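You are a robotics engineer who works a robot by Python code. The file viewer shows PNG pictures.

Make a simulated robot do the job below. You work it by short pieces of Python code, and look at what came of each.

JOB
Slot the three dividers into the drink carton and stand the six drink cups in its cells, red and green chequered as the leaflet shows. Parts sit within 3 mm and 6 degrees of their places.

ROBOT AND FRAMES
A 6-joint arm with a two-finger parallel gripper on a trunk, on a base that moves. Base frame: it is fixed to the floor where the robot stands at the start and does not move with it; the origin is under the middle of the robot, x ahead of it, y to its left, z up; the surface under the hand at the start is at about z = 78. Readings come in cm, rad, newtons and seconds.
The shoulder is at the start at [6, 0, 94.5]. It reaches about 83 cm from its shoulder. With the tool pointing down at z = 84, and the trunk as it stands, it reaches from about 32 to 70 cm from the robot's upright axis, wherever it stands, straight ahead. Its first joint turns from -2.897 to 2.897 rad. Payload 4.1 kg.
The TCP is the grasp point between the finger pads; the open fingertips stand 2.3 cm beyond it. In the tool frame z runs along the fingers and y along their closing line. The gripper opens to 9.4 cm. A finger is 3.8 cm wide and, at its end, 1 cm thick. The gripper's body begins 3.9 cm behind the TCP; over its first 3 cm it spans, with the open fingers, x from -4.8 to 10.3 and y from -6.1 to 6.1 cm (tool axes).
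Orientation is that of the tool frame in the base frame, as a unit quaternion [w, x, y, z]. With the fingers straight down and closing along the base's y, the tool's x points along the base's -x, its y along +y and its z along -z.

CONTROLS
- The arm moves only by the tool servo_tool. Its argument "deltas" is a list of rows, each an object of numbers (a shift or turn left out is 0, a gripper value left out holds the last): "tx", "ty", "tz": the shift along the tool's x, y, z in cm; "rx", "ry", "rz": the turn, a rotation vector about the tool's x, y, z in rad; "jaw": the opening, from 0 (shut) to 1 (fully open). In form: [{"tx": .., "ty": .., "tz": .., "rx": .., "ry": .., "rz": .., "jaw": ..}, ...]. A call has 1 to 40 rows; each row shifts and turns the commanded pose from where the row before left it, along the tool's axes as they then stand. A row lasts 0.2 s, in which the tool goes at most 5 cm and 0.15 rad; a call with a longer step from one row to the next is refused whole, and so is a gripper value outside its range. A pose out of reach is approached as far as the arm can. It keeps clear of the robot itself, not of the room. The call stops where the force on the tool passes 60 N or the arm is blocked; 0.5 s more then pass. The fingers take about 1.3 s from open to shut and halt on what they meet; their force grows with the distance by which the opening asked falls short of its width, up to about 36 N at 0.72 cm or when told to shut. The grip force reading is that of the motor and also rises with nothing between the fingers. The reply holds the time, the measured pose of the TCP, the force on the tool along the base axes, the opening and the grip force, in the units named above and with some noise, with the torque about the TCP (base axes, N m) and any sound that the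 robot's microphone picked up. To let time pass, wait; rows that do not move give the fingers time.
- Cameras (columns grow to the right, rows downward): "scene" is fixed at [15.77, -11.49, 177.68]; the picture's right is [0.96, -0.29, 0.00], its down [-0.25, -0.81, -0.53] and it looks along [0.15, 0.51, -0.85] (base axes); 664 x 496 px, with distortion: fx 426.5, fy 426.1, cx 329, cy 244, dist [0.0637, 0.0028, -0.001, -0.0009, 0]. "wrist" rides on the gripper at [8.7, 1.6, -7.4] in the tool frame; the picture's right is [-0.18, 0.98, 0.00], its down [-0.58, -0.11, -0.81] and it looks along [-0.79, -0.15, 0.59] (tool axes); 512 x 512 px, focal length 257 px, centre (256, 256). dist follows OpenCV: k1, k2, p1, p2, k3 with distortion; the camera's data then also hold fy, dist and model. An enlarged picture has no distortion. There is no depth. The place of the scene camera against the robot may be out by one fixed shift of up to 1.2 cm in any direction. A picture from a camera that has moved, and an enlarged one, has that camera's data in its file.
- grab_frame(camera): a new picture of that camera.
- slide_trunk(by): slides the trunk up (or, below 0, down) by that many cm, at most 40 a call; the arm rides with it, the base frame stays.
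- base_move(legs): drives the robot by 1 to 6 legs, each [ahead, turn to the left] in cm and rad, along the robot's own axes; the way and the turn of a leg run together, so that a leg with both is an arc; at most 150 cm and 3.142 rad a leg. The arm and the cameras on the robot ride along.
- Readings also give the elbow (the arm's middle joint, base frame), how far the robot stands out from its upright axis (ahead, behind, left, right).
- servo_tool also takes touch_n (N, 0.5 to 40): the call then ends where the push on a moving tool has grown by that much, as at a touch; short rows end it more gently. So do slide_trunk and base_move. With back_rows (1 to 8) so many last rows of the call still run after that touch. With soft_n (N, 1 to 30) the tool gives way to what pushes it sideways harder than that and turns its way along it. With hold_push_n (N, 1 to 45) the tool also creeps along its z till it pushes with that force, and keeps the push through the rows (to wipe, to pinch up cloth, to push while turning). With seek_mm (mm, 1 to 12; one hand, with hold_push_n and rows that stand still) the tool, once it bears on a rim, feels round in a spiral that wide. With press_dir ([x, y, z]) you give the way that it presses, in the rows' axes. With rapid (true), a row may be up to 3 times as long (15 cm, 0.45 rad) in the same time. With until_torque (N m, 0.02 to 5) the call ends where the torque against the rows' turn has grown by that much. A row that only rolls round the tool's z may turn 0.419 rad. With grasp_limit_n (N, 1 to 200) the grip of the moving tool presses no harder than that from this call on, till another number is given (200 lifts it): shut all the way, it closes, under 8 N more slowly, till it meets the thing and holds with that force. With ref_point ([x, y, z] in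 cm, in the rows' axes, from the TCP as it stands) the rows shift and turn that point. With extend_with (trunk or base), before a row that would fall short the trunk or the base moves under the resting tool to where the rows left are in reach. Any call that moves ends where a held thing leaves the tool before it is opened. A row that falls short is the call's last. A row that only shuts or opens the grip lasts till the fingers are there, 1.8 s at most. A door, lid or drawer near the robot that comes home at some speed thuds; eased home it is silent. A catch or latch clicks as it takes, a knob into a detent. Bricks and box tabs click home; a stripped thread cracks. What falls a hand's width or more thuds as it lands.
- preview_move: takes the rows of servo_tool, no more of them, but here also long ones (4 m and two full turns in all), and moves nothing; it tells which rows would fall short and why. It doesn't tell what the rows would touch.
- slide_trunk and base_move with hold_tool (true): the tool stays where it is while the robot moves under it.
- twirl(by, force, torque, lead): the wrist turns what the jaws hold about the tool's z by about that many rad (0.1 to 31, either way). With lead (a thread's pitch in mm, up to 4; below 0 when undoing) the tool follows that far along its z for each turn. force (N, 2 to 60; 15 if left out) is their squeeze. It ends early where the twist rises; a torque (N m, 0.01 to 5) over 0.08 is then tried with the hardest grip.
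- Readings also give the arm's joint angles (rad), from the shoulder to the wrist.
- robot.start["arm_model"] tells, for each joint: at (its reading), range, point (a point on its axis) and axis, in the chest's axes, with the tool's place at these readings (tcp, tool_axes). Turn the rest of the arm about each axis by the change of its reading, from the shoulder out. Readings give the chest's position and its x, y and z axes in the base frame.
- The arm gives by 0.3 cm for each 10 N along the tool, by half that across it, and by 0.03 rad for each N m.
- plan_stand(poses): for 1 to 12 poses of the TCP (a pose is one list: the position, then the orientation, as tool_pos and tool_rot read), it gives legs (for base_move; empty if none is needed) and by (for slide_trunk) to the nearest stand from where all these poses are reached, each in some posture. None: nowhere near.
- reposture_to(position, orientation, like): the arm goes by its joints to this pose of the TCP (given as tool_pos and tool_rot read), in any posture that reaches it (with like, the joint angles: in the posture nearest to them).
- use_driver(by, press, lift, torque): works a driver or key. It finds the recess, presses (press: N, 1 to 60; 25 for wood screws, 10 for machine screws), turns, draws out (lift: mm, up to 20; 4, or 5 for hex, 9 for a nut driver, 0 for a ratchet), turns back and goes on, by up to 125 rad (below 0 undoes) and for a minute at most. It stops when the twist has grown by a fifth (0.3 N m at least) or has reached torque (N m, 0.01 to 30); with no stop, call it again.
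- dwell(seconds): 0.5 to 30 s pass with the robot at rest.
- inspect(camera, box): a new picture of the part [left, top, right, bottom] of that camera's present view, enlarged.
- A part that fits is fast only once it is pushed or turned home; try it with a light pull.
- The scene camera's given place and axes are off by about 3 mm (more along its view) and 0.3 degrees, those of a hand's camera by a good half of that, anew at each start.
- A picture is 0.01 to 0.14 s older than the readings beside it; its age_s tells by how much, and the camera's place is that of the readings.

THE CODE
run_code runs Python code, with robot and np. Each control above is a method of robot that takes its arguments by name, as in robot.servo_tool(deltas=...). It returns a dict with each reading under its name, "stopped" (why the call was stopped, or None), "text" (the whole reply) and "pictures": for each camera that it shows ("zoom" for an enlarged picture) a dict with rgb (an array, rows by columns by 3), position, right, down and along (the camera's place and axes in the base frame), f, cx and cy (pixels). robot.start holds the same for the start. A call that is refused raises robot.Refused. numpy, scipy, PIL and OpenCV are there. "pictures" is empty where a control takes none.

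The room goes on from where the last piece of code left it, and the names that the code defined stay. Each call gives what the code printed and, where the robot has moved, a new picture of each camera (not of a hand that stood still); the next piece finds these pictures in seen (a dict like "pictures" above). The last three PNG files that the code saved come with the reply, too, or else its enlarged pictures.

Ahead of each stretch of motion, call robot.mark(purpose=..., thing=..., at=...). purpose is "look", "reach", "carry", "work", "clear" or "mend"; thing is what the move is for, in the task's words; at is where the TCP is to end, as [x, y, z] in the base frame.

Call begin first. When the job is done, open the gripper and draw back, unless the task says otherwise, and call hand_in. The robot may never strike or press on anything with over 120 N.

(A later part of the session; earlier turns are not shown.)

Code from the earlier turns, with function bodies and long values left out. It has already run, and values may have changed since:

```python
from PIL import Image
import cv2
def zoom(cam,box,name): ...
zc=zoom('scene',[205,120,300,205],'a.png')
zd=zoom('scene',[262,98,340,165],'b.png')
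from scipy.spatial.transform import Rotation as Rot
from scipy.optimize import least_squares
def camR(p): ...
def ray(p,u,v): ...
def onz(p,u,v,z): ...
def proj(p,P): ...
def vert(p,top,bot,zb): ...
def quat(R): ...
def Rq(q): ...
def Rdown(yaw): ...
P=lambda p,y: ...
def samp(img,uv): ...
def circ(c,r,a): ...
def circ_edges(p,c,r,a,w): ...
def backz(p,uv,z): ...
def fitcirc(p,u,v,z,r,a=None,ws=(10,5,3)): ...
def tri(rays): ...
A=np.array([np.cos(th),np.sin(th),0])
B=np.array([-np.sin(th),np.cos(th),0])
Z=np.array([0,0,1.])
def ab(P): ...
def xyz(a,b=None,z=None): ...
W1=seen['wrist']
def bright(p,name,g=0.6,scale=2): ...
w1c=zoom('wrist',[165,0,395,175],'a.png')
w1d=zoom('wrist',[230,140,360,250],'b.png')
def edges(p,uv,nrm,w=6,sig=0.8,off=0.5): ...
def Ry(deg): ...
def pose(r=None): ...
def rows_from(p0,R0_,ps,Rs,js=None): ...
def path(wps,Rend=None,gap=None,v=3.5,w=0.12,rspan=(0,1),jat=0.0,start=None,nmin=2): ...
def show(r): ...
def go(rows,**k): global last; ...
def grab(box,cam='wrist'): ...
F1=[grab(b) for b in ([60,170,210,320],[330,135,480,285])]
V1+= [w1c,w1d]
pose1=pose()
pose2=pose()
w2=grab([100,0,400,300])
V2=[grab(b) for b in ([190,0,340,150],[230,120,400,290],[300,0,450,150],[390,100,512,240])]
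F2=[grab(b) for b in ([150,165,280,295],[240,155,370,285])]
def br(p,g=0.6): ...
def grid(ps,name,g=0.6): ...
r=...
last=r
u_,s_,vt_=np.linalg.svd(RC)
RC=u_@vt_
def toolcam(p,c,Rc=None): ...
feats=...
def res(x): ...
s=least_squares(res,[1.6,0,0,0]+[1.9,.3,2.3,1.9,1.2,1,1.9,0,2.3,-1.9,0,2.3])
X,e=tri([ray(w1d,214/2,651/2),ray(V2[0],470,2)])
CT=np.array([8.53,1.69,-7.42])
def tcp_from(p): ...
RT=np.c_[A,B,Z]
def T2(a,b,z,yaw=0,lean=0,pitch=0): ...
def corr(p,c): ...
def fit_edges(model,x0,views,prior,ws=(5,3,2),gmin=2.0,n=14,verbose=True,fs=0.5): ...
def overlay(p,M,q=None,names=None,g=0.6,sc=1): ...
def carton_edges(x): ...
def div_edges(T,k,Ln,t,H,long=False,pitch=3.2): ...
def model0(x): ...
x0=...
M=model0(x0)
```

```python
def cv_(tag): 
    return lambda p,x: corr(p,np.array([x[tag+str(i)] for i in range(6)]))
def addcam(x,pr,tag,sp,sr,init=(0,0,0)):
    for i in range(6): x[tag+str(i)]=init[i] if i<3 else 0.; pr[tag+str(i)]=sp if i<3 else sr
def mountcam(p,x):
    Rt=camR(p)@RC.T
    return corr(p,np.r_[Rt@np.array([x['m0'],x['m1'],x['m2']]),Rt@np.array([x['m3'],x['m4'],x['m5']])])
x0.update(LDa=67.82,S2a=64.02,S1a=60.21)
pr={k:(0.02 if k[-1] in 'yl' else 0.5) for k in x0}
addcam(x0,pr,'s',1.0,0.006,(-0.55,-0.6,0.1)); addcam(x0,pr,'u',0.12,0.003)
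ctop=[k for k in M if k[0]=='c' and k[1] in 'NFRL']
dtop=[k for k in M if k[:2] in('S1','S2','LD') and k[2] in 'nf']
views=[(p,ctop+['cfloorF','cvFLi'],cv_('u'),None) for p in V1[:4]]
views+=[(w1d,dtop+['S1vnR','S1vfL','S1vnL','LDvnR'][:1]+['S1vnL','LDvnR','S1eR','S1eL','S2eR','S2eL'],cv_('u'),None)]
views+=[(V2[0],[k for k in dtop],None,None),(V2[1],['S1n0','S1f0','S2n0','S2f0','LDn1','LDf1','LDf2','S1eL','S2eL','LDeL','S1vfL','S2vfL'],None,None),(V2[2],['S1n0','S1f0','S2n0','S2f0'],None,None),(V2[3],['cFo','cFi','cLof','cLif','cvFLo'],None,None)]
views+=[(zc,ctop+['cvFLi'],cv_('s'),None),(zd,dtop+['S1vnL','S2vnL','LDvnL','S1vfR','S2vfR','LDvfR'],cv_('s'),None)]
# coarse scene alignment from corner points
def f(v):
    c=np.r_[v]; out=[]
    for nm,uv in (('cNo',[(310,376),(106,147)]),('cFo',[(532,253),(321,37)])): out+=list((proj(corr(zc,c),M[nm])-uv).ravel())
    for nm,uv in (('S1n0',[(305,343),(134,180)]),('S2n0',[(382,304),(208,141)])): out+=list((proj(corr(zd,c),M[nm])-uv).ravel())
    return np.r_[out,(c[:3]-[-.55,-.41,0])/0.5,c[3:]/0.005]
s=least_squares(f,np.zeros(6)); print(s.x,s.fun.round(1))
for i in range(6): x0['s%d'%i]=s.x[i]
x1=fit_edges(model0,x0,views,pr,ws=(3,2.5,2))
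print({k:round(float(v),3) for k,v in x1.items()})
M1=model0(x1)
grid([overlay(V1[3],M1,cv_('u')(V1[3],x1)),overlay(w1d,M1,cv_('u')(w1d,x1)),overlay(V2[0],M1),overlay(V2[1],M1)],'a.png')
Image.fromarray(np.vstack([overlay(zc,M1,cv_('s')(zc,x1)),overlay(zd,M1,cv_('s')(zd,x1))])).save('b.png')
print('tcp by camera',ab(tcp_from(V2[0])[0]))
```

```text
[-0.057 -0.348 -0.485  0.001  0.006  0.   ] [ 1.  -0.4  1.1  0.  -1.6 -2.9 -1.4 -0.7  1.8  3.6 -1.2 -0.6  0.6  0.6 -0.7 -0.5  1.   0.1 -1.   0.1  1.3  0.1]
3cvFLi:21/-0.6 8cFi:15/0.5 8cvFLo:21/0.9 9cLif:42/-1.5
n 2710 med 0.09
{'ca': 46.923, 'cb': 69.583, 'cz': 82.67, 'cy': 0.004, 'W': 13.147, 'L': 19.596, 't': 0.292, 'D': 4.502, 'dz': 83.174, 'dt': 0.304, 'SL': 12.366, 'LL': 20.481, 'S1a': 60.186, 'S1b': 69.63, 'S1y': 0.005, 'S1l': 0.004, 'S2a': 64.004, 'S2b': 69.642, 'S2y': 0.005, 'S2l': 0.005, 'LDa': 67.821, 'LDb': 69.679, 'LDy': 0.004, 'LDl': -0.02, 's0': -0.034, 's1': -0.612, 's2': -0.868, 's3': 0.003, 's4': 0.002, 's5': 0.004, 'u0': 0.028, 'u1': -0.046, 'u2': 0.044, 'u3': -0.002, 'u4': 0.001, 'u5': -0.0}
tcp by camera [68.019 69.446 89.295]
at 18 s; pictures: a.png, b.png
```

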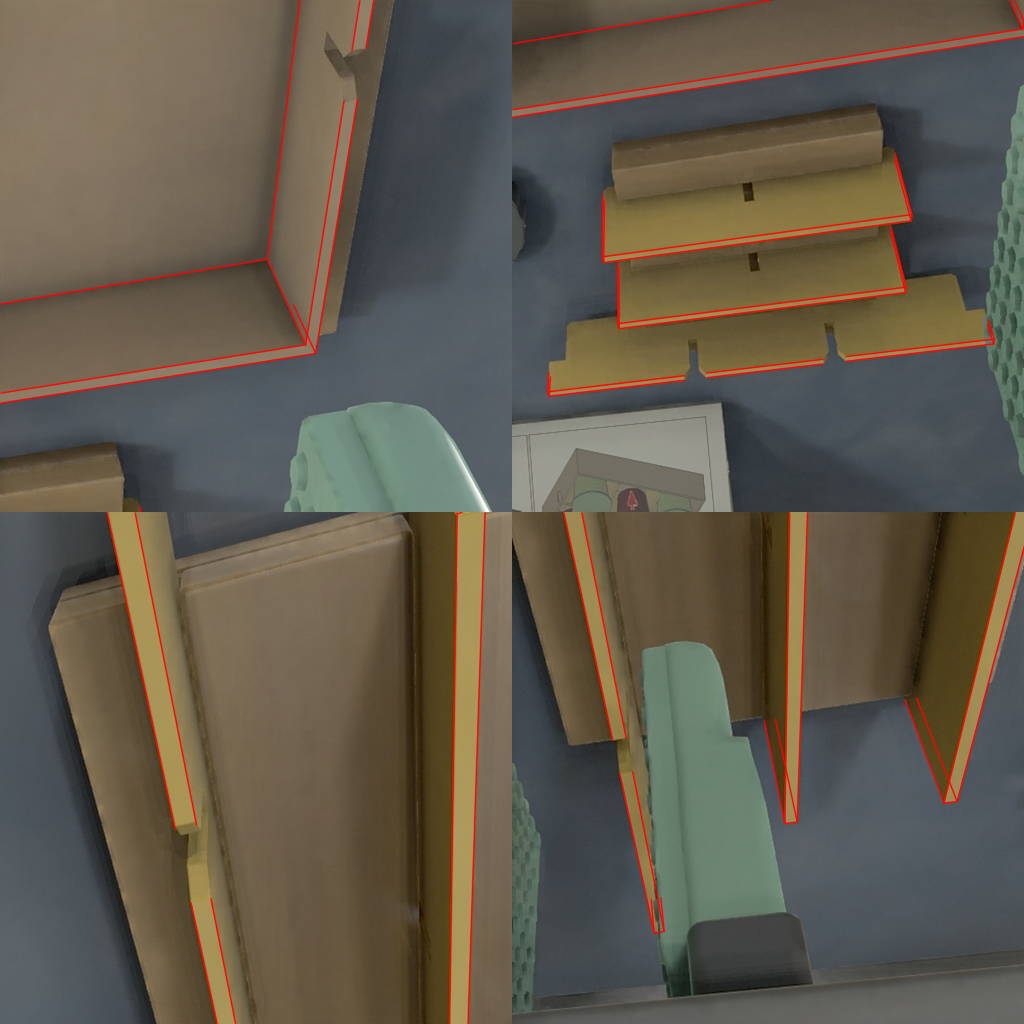

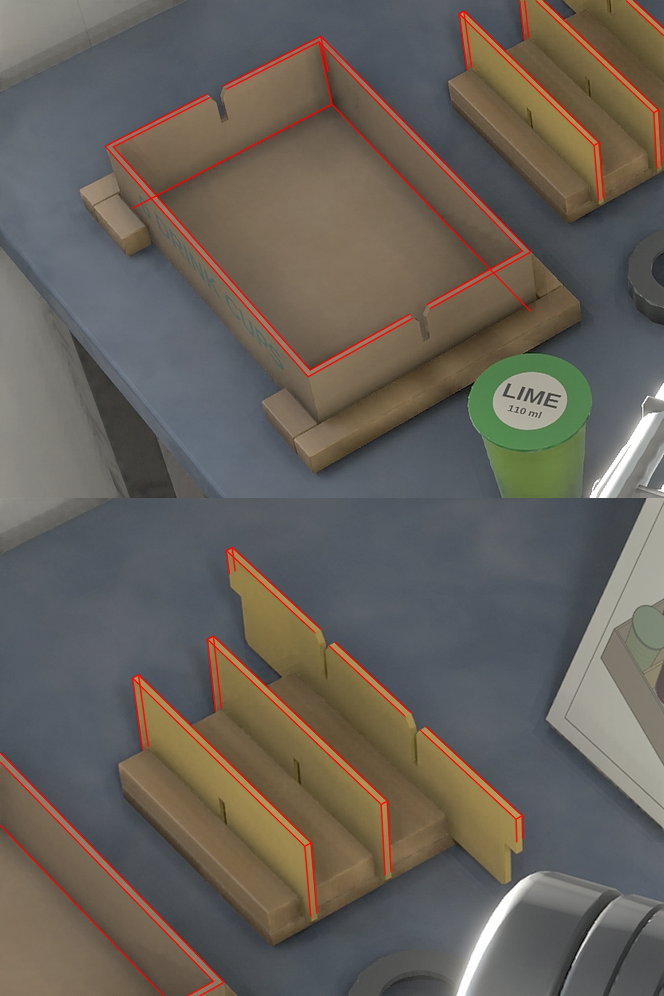

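```python
def onplane(q,u,v,P,n):
    o,d=ray(q,u,v); return o+d*((P-o)@n)/(d@n)
q=cv_('u')(w1d,x1); Tl=T2(x1['LDa'],x1['LDb'],x1['dz'],x1['LDy']); n=Tl([1,0,0])-Tl([0,0,0])
for uv in [(74,783),(75,726),(107,719),(111,652),(120,645),(880,548),(889,555),(909,622),(944,618),(353,680),(369,679),(626,647),(642,646),(344,754),(388,747),(623,721),(667,713)]:
    print(uv,(ab(onplane(q,uv[0]/2,uv[1]/2,Tl([-.15,0,0]),n))-[x1['LDa'],x1['LDb'],x1['dz']]).round(2))
Ts=T2(x1['S1a'],x1['S1b'],x1['dz'],x1['S1y'])
for uv in [(183,383),(190,376),(763,298),(465,403),(484,401)]:
    print(uv,(ab(onplane(q,uv[0]/2,uv[1]/2,Ts([-.15,0,0]),n))-[x1['S1a'],x1['S1b'],x1['dz']]).round(2))
off=ab(pose2[0])-ab(tcp_from(V2[0])[0]); print(off)
tgt=np.array([x1['LDa'],69.66,83.4])+off
robot.mark(purpose='reach',thing='long divider',at=list(xyz(tgt)))
go(path([(tgt[0],tgt[1],86.8),tgt],Ry(90.25),v=2.0))
go([{'jaw':0.0}],grasp_limit_n=30)
G1=[grab(b) for b in ([150,0,330,180],[180,140,340,300])]
print(ab(tcp_from(G1[0])[0]))
grid([overlay(p,M1,names=[k for k in M1 if k[:2] in('LD','S2')]) for p in G1],'a.png')
```

```text
(74, 783) [ -0.11 -10.19  -0.02]
(75, 726) [ -0.11 -10.24  -1.89]
(107, 719) [-0.11 -9.44 -1.99]
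(111, 652) [-0.11 -9.41 -4.29]
(120, 645) [-0.11 -9.18 -4.5 ]
(880, 548) [-0.19  9.26 -4.51]
(889, 555) [-0.19  9.41 -4.23]
(909, 622) [-0.19  9.42 -1.96]
(944, 618) [-0.19 10.19 -1.95]
(353, 680) [-0.14 -3.42 -2.29]
(369, 679) [-0.14 -3.04 -2.26]
(626, 647) [-0.16  3.03 -2.27]
(642, 646) [-0.16  3.4  -2.24]
(344, 754) [-0.13 -3.73  0.07]
(388, 747) [-0.14 -2.7   0.01]
(623, 721) [-0.16  2.68  0.07]
(667, 713) [-0.17  3.68 -0.02]
(183, 383) [-0.12 -6.17 -4.26]
(190, 376) [-0.12 -6.01 -4.47]
(763, 298) [-0.18  6.17 -4.29]
(465, 403) [-0.15 -0.2  -2.25]
(484, 401) [-0.15  0.19 -2.23]
[0.084 0.194 0.115]
t 19.4 stop None abz [67.97 69.79 83.5 ] yaw 90.38 zaxis(a,b) deg [0.19 0.13] F [ 0.3 -0.6 -0.3] T [-0.04  0.    0.03] gap 2.27 0.0
   ["joints allow a turn about the tool's z of: [3.84, -1.92]"]
t 20.8 stop None abz [67.91 69.86 83.6 ] yaw 90.38 zaxis(a,b) deg [0.19 0.13] F [-0.6 -0.5  2.1] T [-0.01 -0.01  0.  ] gap 0.2 35.7
   ['mean force: [-0.26, -0.16, -0.03]', "joints allow a turn about the tool's z of: [3.84, -1.92]"]
[68.055 69.634 83.595]
at 21 s; pictures: scene, wrist, a.png
```

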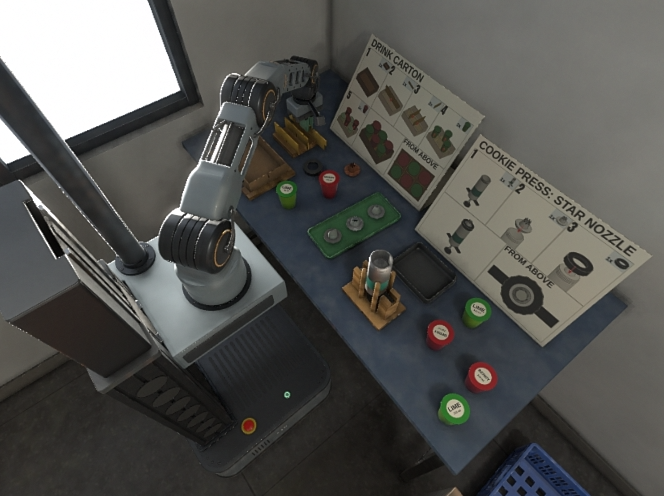

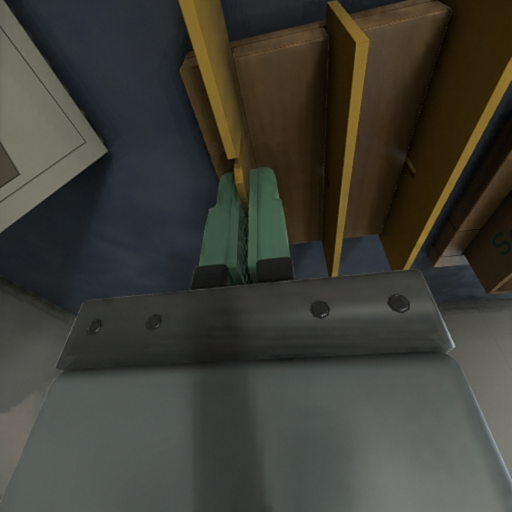

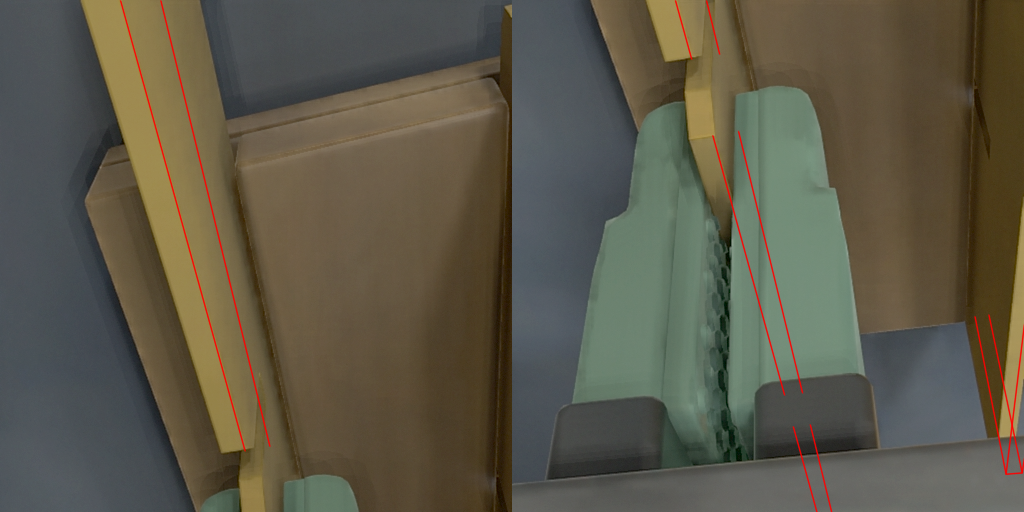

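```python
def fixpos(ps,po):
    for p in ps:
        Rt=camR(p)@RC.T; p['position']=po[0]+Rt@CT; p['tcp']=po[0]; p['Rt']=Rt
    return ps
def wgrab(*boxes): return fixpos([grab(b) for b in boxes],pose())
fixpos(V1,pose1); fixpos(V2,pose2); fixpos(G1,pose())
V3=wgrab([290,0,460,170],[300,130,470,300],[400,170,512,300])
def cvm(tag): return lambda p,x: cv_(tag)(mountcam(p,x),x)
x2=dict(x1)
for k in ('ca','S1a','S2a','LDa'): x2[k]+=0.084
for k in ('cb','S1b','S2b','LDb'): x2[k]+=0.194
for k in ('cz','dz'): x2[k]+=0.115
x2['s0']+=xyz(off)[0]; x2['s1']+=xyz(off)[1]; x2['s2']+=off[2]
addcam(x2,pr,'m',0.05,0.003); addcam(x2,pr,'v',0.02,0.0005); addcam(x2,pr,'w',0.02,0.0005)
# coarse: view 1 offset from its earlier place
d1=np.array(W1['position'])+xyz(off)-V1[0]['position']; print('view1 shift',d1)
for i in range(3): x2['u%d'%i]=x1['u%d'%i]+d1[i]
views2=[(p,n_,cvm('u'),m_) for p,n_,c_,m_ in views[:5]]+[(p,n_,cvm('v'),m_) for p,n_,c_,m_ in views[5:9]]+views[9:]
views2+=[(V3[0],['S1n0','S1f0','S2n0','S2f0','S2eR','S2vfR'],cvm('w'),None),(V3[1],['S2n0','S2f0','S1n0','S1f0'],cvm('w'),lambda p,uv:uv[:,1]<400),(V3[2],['cvFLo','cFo','cFi'],cvm('w'),None)]
M2=model0(x2)
grid([overlay(p,M2) for p in V3+[G1[1]]],'a.png')
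```

```text
view1 shift [-0.116  0.021  0.221]
at 21 s; pictures: a.png
```

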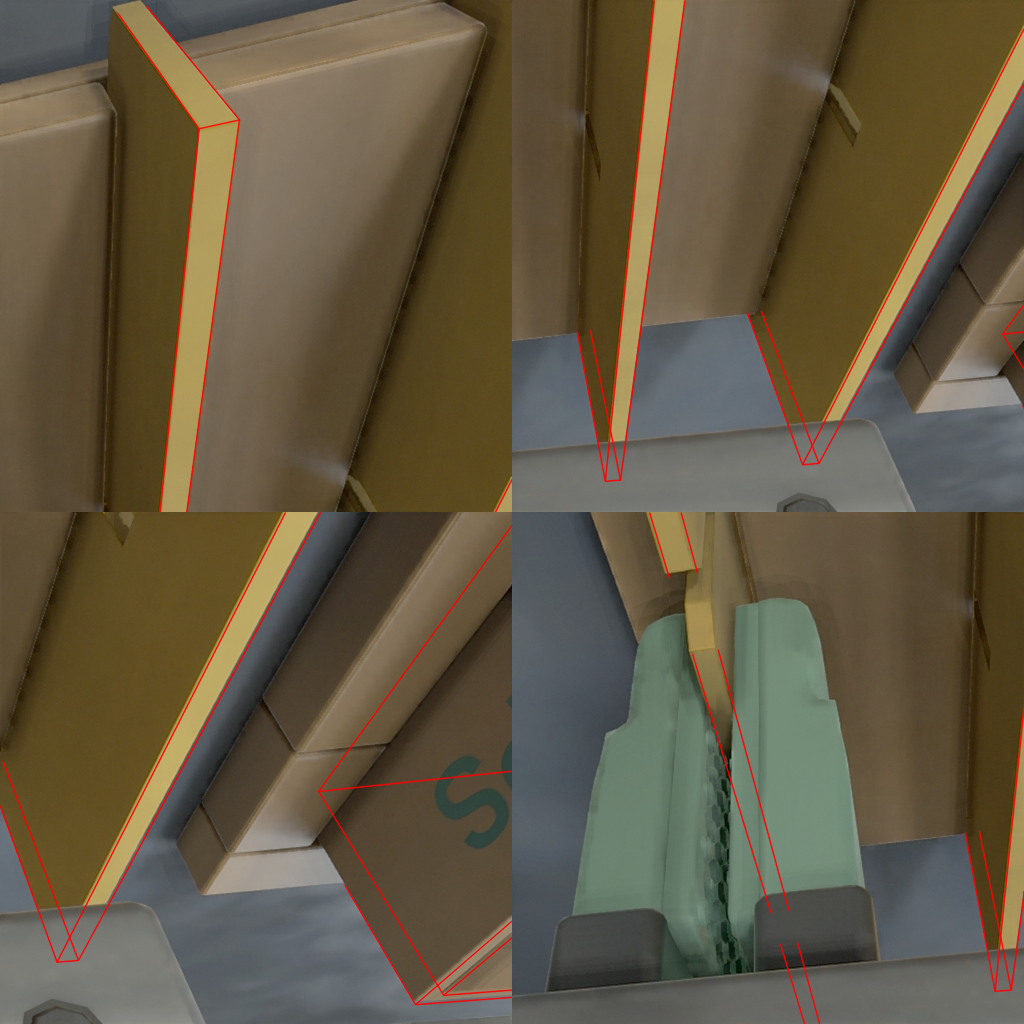

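```python
import inspect as _i
def fit_edges(model,x0,views,prior,ws=(5,3,2),gmin=2.0,n=14,verbose=True,fs=0.5,center={}):
    x=dict(x0); keys=list(prior); cen=dict(x0); cen.update(center)
    for w in ws:
        M=model(x); obs=[]
        for vi,(p,names,cf,mask) in enumerate(views):
            q=cf(p,x) if cf else p; H,Wd=p['rgb'].shape[:2]
            for nm in names:
                P0,P1=M[nm]; t=np.linspace(0.08,0.92,n*3)[:,None]; PP=P0+(P1-P0)*t
                PP=PP[((PP-q['position'])@q['along'])>2]
                if len(PP)<2: continue
                uv=proj(q,PP); d=uv[-1]-uv[0]; ln=np.linalg.norm(d); d/=ln
                ok=(uv[:,0]>6)&(uv[:,0]<Wd-6)&(uv[:,1]>6)&(uv[:,1]<H-6)
                if mask is not None: ok&=mask(p,uv)
                uv=uv[ok][::max(1,int(3*n*4/max(ln,4)))]
                if len(uv)<1: continue
                e,g=edges(p,uv,np.tile([d[1],-d[0]],(len(uv),1)),w); e=e[g>gmin]
                if len(e): obs.append((vi,nm,e))
        def f(v,det=False):
            y=dict(x); y.update(zip(keys,v)); M=model(y); out=[]
            qs=[cf(p,y) if cf else p for p,_,cf,_ in views]; Rs=[camR(q) for q in qs]
            for vi,nm,e in obs:
                q=qs[vi]; a0,a1=(M[nm]-q['position'])@Rs[vi]; l=np.array([a0[1]*a1[2]-a0[2]*a1[1],a0[2]*a1[0]-a0[0]*a1[2],a0[0]*a1[1]-a0[1]*a1[0]]); l/=np.hypot(l[0],l[1])
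                out.append((e[:,0]-q['cx'])*l[0]+(e[:,1]-q['cy'])*l[1]+l[2]*q['f'])
            if det: return out
            return np.r_[np.concatenate(out),[(y[k]-cen[k])/prior[k]*fs for k in keys]]
        m=sum(len(o[2]) for o in obs)
        def fr(v):
            r=f(v); r[:m]=np.sign(r[:m])*fs*np.sqrt(np.log1p((r[:m]/fs)**2))*0.5; return r
        s=least_squares(fr,[x[k] for k in keys],x_scale=[prior[k] for k in keys],max_nfev=25); x.update(zip(keys,s.x))
    if verbose:
        dd=f(s.x,True); print(' '.join('%d%s:%d/%.1f'%(o[0],o[1],len(d),np.median(d)) for o,d in zip(obs,dd) if abs(np.median(d))>0.5)); print('n',m,'med',np.median(abs(np.concatenate(dd))).round(2))
    return x
for i in range(6): pr['u%d'%i]=0.03 if i<3 else 0.0006
x3=fit_edges(model0,x2,views2,pr,ws=(3,2.5,2),center={'u%d'%i:0 for i in range(6)})
def px(x,keys=None): print({k:round(float(v),4 if abs(v)<.05 else 3) for k,v in x.items() if keys is None or k in keys})
px(x3)
```

```text
8cFi:15/0.6 9cLif:42/-1.5 13cFi:1/0.9
n 2943 med 0.1
{'ca': 47.105, 'cb': 69.771, 'cz': 82.785, 'cy': 0.0044, 'W': 13.076, 'L': 19.473, 't': 0.29, 'D': 4.463, 'dz': 83.294, 'dt': 0.303, 'SL': 12.293, 'LL': 20.375, 'S1a': 60.296, 'S1b': 69.819, 'S1y': 0.004, 'S1l': 0.0022, 'S2a': 64.096, 'S2b': 69.837, 'S2y': 0.004, 'S2l': 0.0016, 'LDa': 67.899, 'LDb': 69.876, 'LDy': 0.004, 'LDl': -0.0296, 's0': -0.132, 's1': 0.165, 's2': -1.286, 's3': 0.0033, 's4': 0.0001, 's5': 0.0038, 'u0': 0.0079, 'u1': -0.0003, 'u2': 0.0356, 'u3': 0.0003, 'u4': -0.0, 'u5': -0.0003, 'm0': -0.0282, 'm1': 0.0121, 'm2': -0.0012, 'm3': 0.0014, 'm4': 0.0, 'm5': 0.0001, 'v0': -0.0168, 'v1': -0.0021, 'v2': -0.037, 'v3': -0.0003, 'v4': -0.0006, 'v5': -0.0003, 'w0': 0.0132, 'w1': 0.002, 'w2': 0.0214, 'w3': 0.0003, 'w4': 0.0003, 'w5': 0.0005}
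at 21 s; pictures: none, as the robot has not moved
```

```python
graspL=pose()
robot.mark(purpose='carry',thing='long divider',at=list(xyz(47.1,69.76,83.1)))
go(path([(67.91,69.86,87.3),(65.6,69.85,89.8),(50,69.78,89.8),(47.1,69.76,88.4)],Ry(90.25),v=2.6))
V4=wgrab([150,0,330,180],[180,140,340,300],[40,60,230,250],[300,60,490,250],[280,170,420,310],[90,170,230,310])
s4=grab([205,120,300,205],'scene')
grid([overlay(p,model0(x3),mountcam(p,x3),names=[k for k in M1 if k[0]=='c']) for p in V4[:4]],'a.png'); Image.fromarray(br(s4)).save('b.png')
```

```text
t 23.9 stop None abz [47.09 69.85 88.33] yaw 90.38 zaxis(a,b) deg [-0.32  0.06] F [0.2 1.3 0.3] T [-0.04  0.01  0.01] gap 0.2 36.2
   ["joints allow a turn about the tool's z of: [3.665, -2.269]"]
at 24 s; pictures: scene, wrist, a.png, b.png
```

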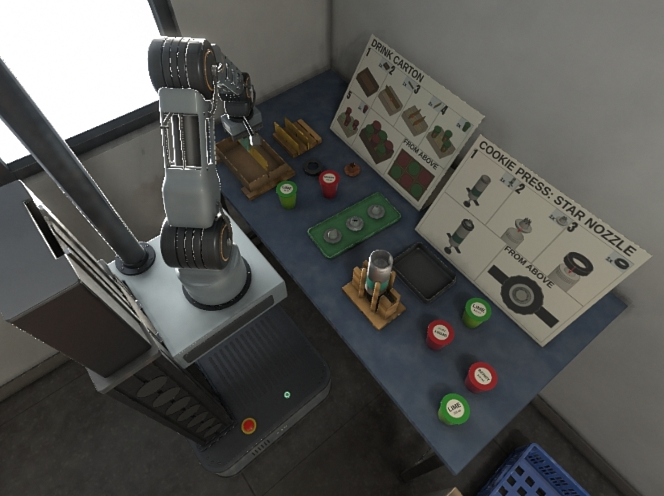

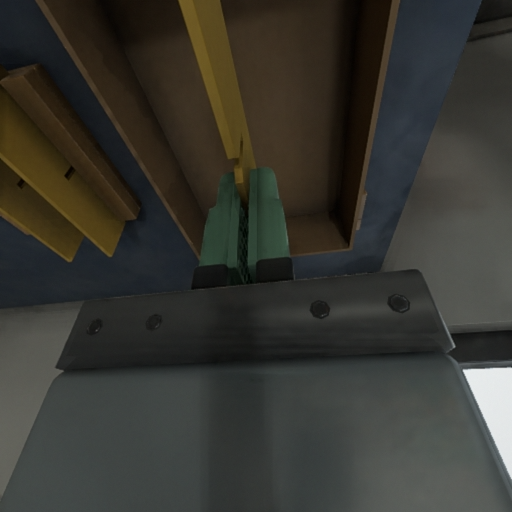

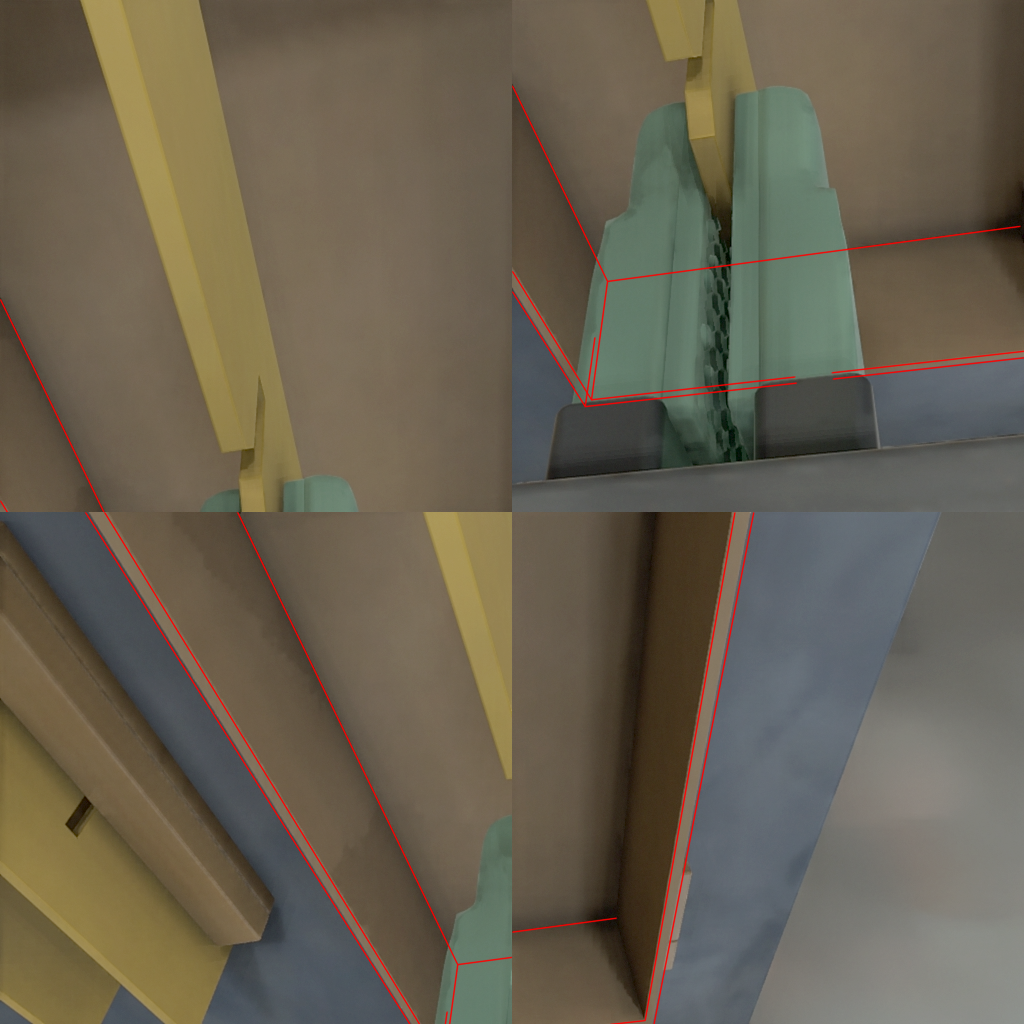

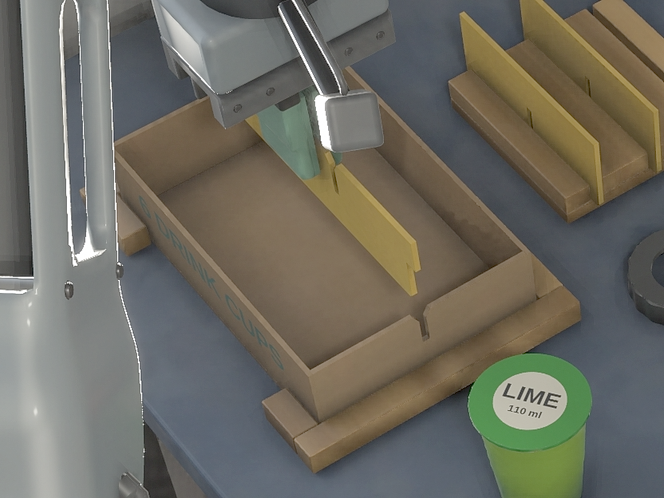

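```python
last=robot.dwell(seconds=0.5); show(last)
V4=wgrab([150,0,330,180],[180,140,340,300],[40,60,230,250],[300,60,490,250],[270,190,380,300],[20,0,180,160],[320,0,480,160])
def held(x,p,k='H'):
    # divider frame in the tool: length along tool x; returns T in base frame
    Rt,t=p['Rt'],p['tcp']
    R=Rot.from_euler('ZYX',[x['hyaw'],x['hpit'],x['hroll']]).as_matrix()
    Mx=np.array([[0,-1,0],[-1,0,0],[0,0,-1.]])  # divider (a,b,z) -> tool
    return lambda q:t+(np.array([x['hx'],x['hy'],x['hz']])+(np.array(q,float)@Mx.T)@R.T)@Rt.T
def modelL(x):
    M=carton_edges(x); T=held(x,V4[0]); M.update(div_edges(T,'H',20.4,0.3,4.5,True))
    M['Hbot']=T([[-.15,-9,-4.5],[-.15,0,-4.5]]); M['Hc1']=T([[-.15,-3.7,0],[.15,-3.7,0]]); M['Hc2']=T([[-.15,-2.7,0],[.15,-2.7,0]])
    M['Hsl']=T([[-.15,-3.0,-.4],[-.15,-3.0,-2.2]])
    return M
xh=dict(x3); xh.update(hx=0,hy=0,hz=0.3,hyaw=0,hpit=0,hroll=0,t=0.3,W=13.1,L=19.5,D=4.5)
prh=dict(ca=.3,cb=.3,cz=.03,cy=.01,hx=.2,hy=.1,hz=.2,hyaw=.01,hpit=.005,hroll=.01)
vw=[(V4[0],['Hn0','Hf0','Hbot','Hc1','Hsl'],mountcam,lambda p,uv:uv[:,1]<465),(V4[1],['Hc1','Hc2'],mountcam,None),(V4[2],['cFo','cFi'],mountcam,lambda p,uv:uv[:,1]<490),(V4[3],['cNo','cNi'],mountcam,None),(V4[4],['cLon','cLin'],mountcam,lambda p,uv:uv[:,0]>130),(V4[5],['cFo','cFi'],mountcam,None),(V4[6],['cNo','cNi'],mountcam,None)]
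xh=fit_edges(modelL,xh,vw,prh,ws=(5,3,2)); px(xh,prh)
Mh=modelL(xh); T=held(xh,V4[0]); Tc=T2(xh['ca'],xh['cb'],xh['cz'],xh['cy'])
print('div bottom ends',ab(T([[0,-9.35,-4.5],[0,9.35,-4.5]])),'\ntabs',ab(T([[0,-9.6,-2],[0,9.6,-2]])),'\ncarton inner',ab(Tc([[0,-9.45,0],[0,9.45,0]])))
grid([overlay(V4[i],Mh,mountcam(V4[i],xh)) for i in (0,1,4,5)],'a.png')
Image.fromarray(overlay(s4,Mh,cv_('s')(s4,x3),sc=2)).save('b.png')
```

```text
t 24.4 stop None abz [47.1  69.84 88.34] yaw 90.38 zaxis(a,b) deg [-0.48  0.09] F [0.7 0.2 0.5] T [ 0.    0.01 -0.02] gap 0.2 35.4
   ['mean force: [-0.08, 0.04, -0.04]']

n 372 med 0.19
{'ca': 47.113, 'cb': 69.864, 'cz': 82.676, 'cy': 0.0043, 'hx': 0.061, 'hy': 0.0154, 'hz': 0.228, 'hyaw': -0.0033, 'hpit': -0.0014, 'hroll': 0.004}
div bottom ends [[47.17  60.436 83.593]
 [46.976 79.135 83.631]] 
tabs [[47.18  60.181 86.092]
 [46.981 79.38  86.132]] 
carton inner [[47.154 60.414 82.676]
 [47.072 79.314 82.676]]
at 24 s; pictures: scene, wrist, a.png, b.png
```

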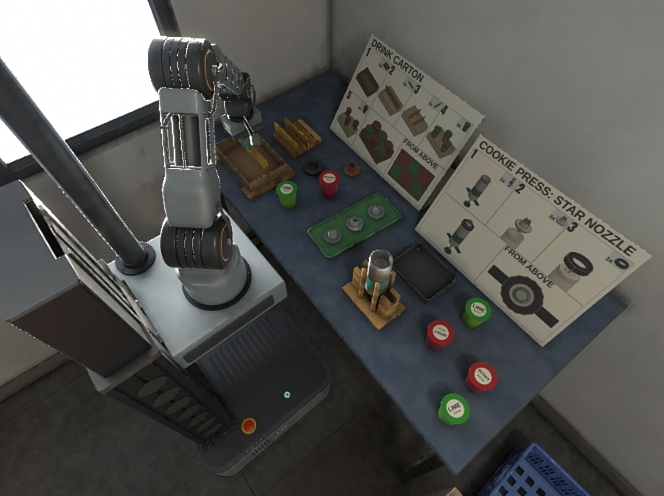

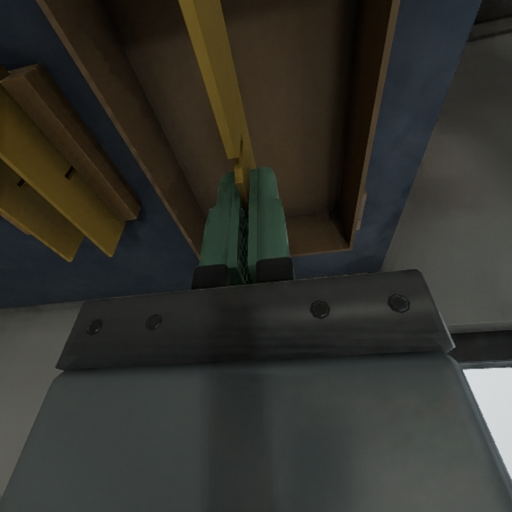

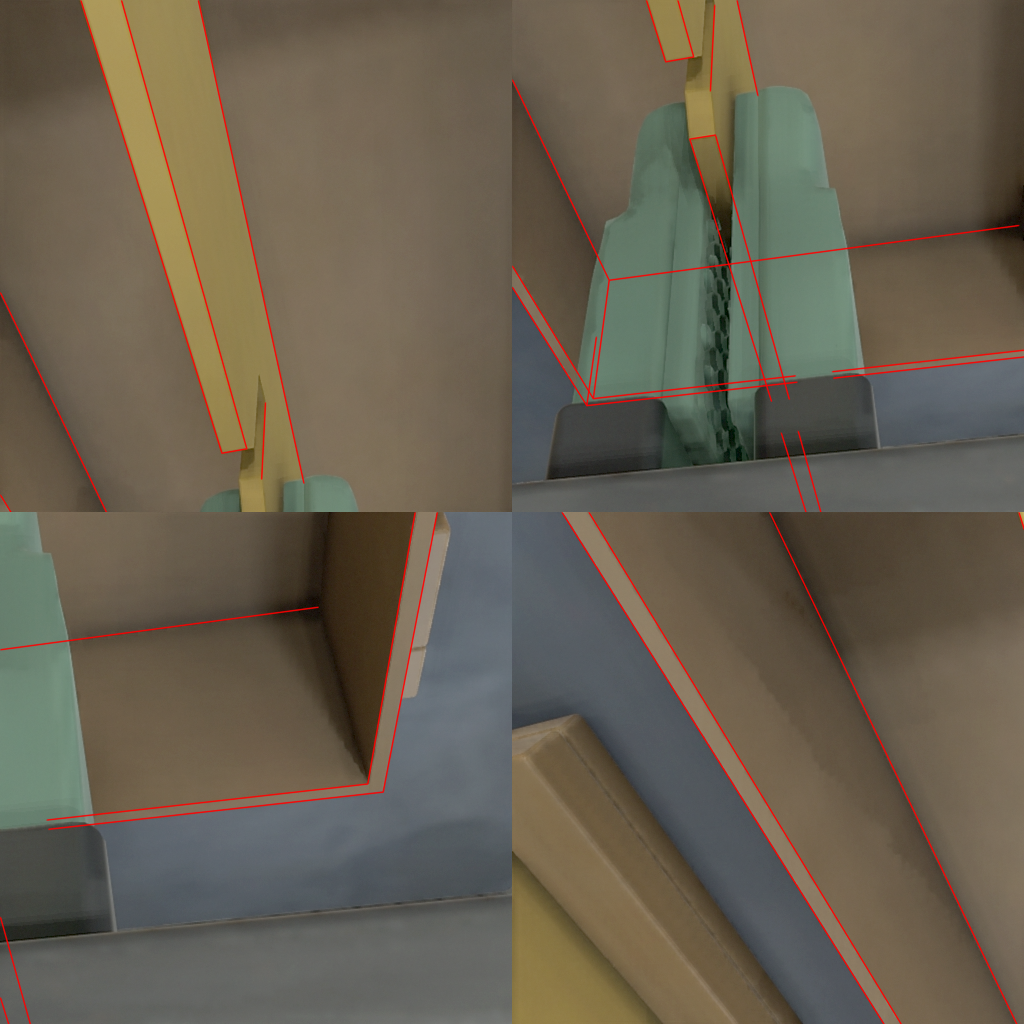

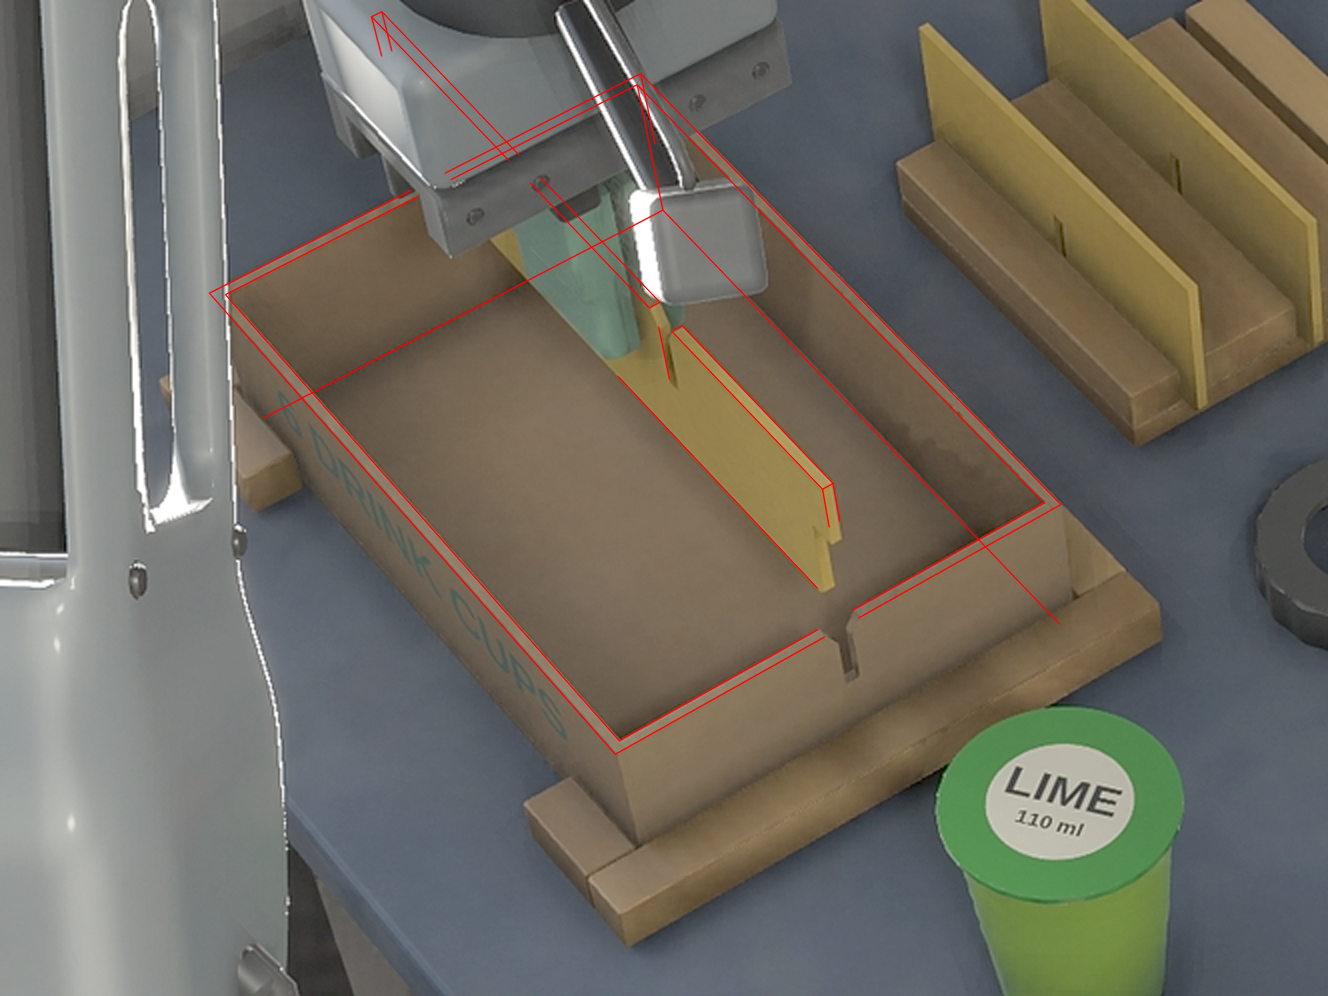

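```python
robot.mark(purpose='carry',thing='long divider',at=list(xyz(47.11,69.84,83.0)))
go(path([(47.11,69.84,87.6),(47.11,69.84,82.7)],Ry(90.15),v=0.5,rspan=(0,0.2)),touch_n=7)
s5=grab([205,120,300,205],'scene'); bright(s5,'a.png')
```

```text
t 27.7 stop stopped in row 14: the force on the tool changed by as much as was asked; the commanded pose now lies on the row's line, as far along as the tool got abz [46.99 69.79 83.12] yaw 89.81 zaxis(a,b) deg [0.28 0.19] F [ 0.2 -0.6  0.4] T [-0.01 -0.03  0.01] gap 0.2 35.9
   ["joints allow a turn about the tool's z of: [3.665, -2.269]", "stopped in row 14: the force on the tool changed by as much as was asked; the commanded pose now lies on the row's line, as far along as the tool got"]
at 28 s; pictures: scene, wrist, a.png
```

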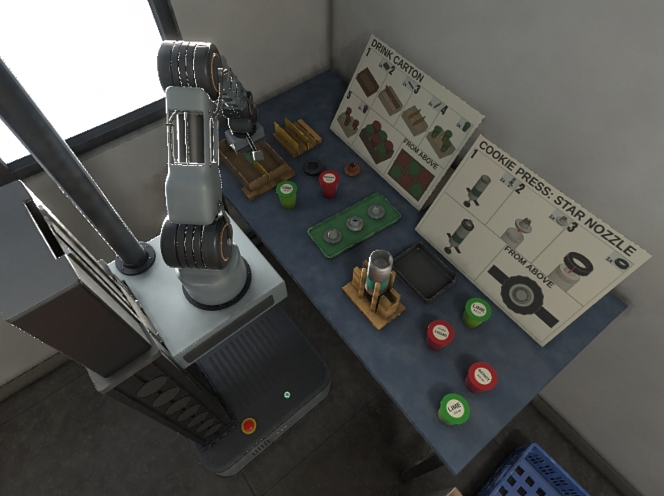

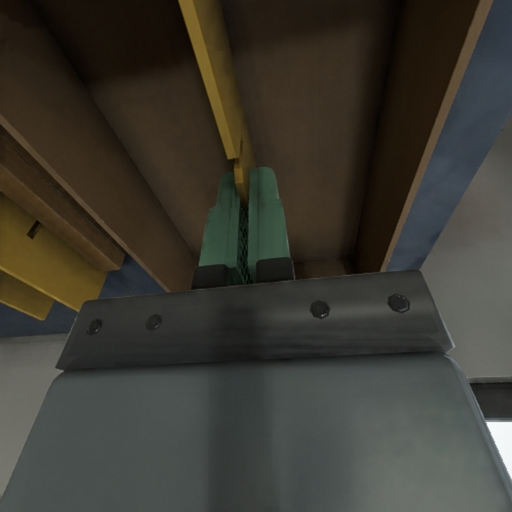

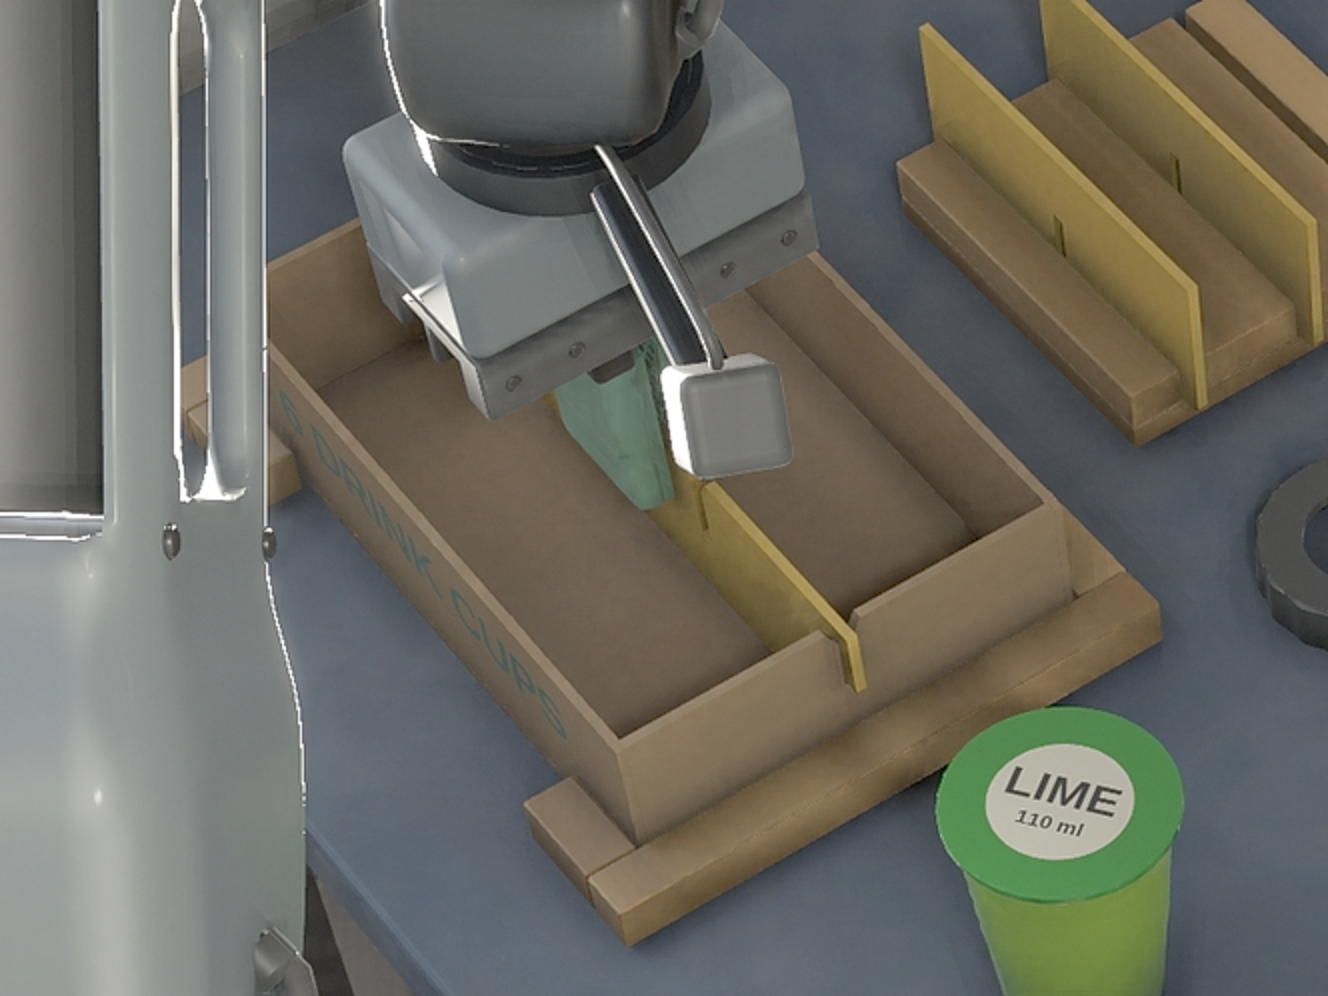

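```python
V4=wgrab([150,0,330,180],[180,140,340,300],[0,110,190,300],[350,60,512,280])
xk=dict(xh); xk.update(cz=82.75,cb=69.8,ca=47.08)
prk=dict(ca=.3,cz=.2,cy=.01,hx=.2,hy=.1,hz=.2,hyaw=.01,hpit=.003,hroll=.01)
vw=[(V4[0],['Hn0','Hf0','Hc1'],mountcam,lambda p,uv:uv[:,1]<465),(V4[1],['Hc1','Hc2'],mountcam,None),(V4[2],['cFo','cFi'],mountcam,lambda p,uv:uv[:,1]<470),(V4[3],['cNo','cNi'],mountcam,lambda p,uv:uv[:,1]<480)]
xk=fit_edges(modelL,xk,vw,prk,ws=(7,4,2)); px(xk,prk)
Mh=modelL(xk); T=held(xk,V4[0]); Tc=T2(xk['ca'],xk['cb'],xk['cz'],xk['cy'])
print('div top',ab(T([[0,-9.6,0],[0,9.6,0]])),'\ncarton',ab(Tc([[0,-9.6,0],[0,9.6,0]])))
grid([overlay(V4[i],Mh,mountcam(V4[i],xk)) for i in range(4)],'a.png')
s6=grab([245,160,285,190],'scene'); Image.fromarray(overlay(s6,Mh,cv_('s')(s6,x3),sc=1)).save('b.png')
```

```text
n 165 med 0.12
{'ca': 47.031, 'cz': 82.791, 'cy': 0.0012, 'hx': 0.064, 'hy': 0.0112, 'hz': 0.222, 'hyaw': -0.0031, 'hpit': -0.0013, 'hroll': 0.0037}
div top [[46.991 60.123 82.884]
 [46.963 79.323 82.911]] 
carton [[47.042 60.2   82.791]
 [47.019 79.4   82.791]]
at 28 s; pictures: a.png, b.png
```

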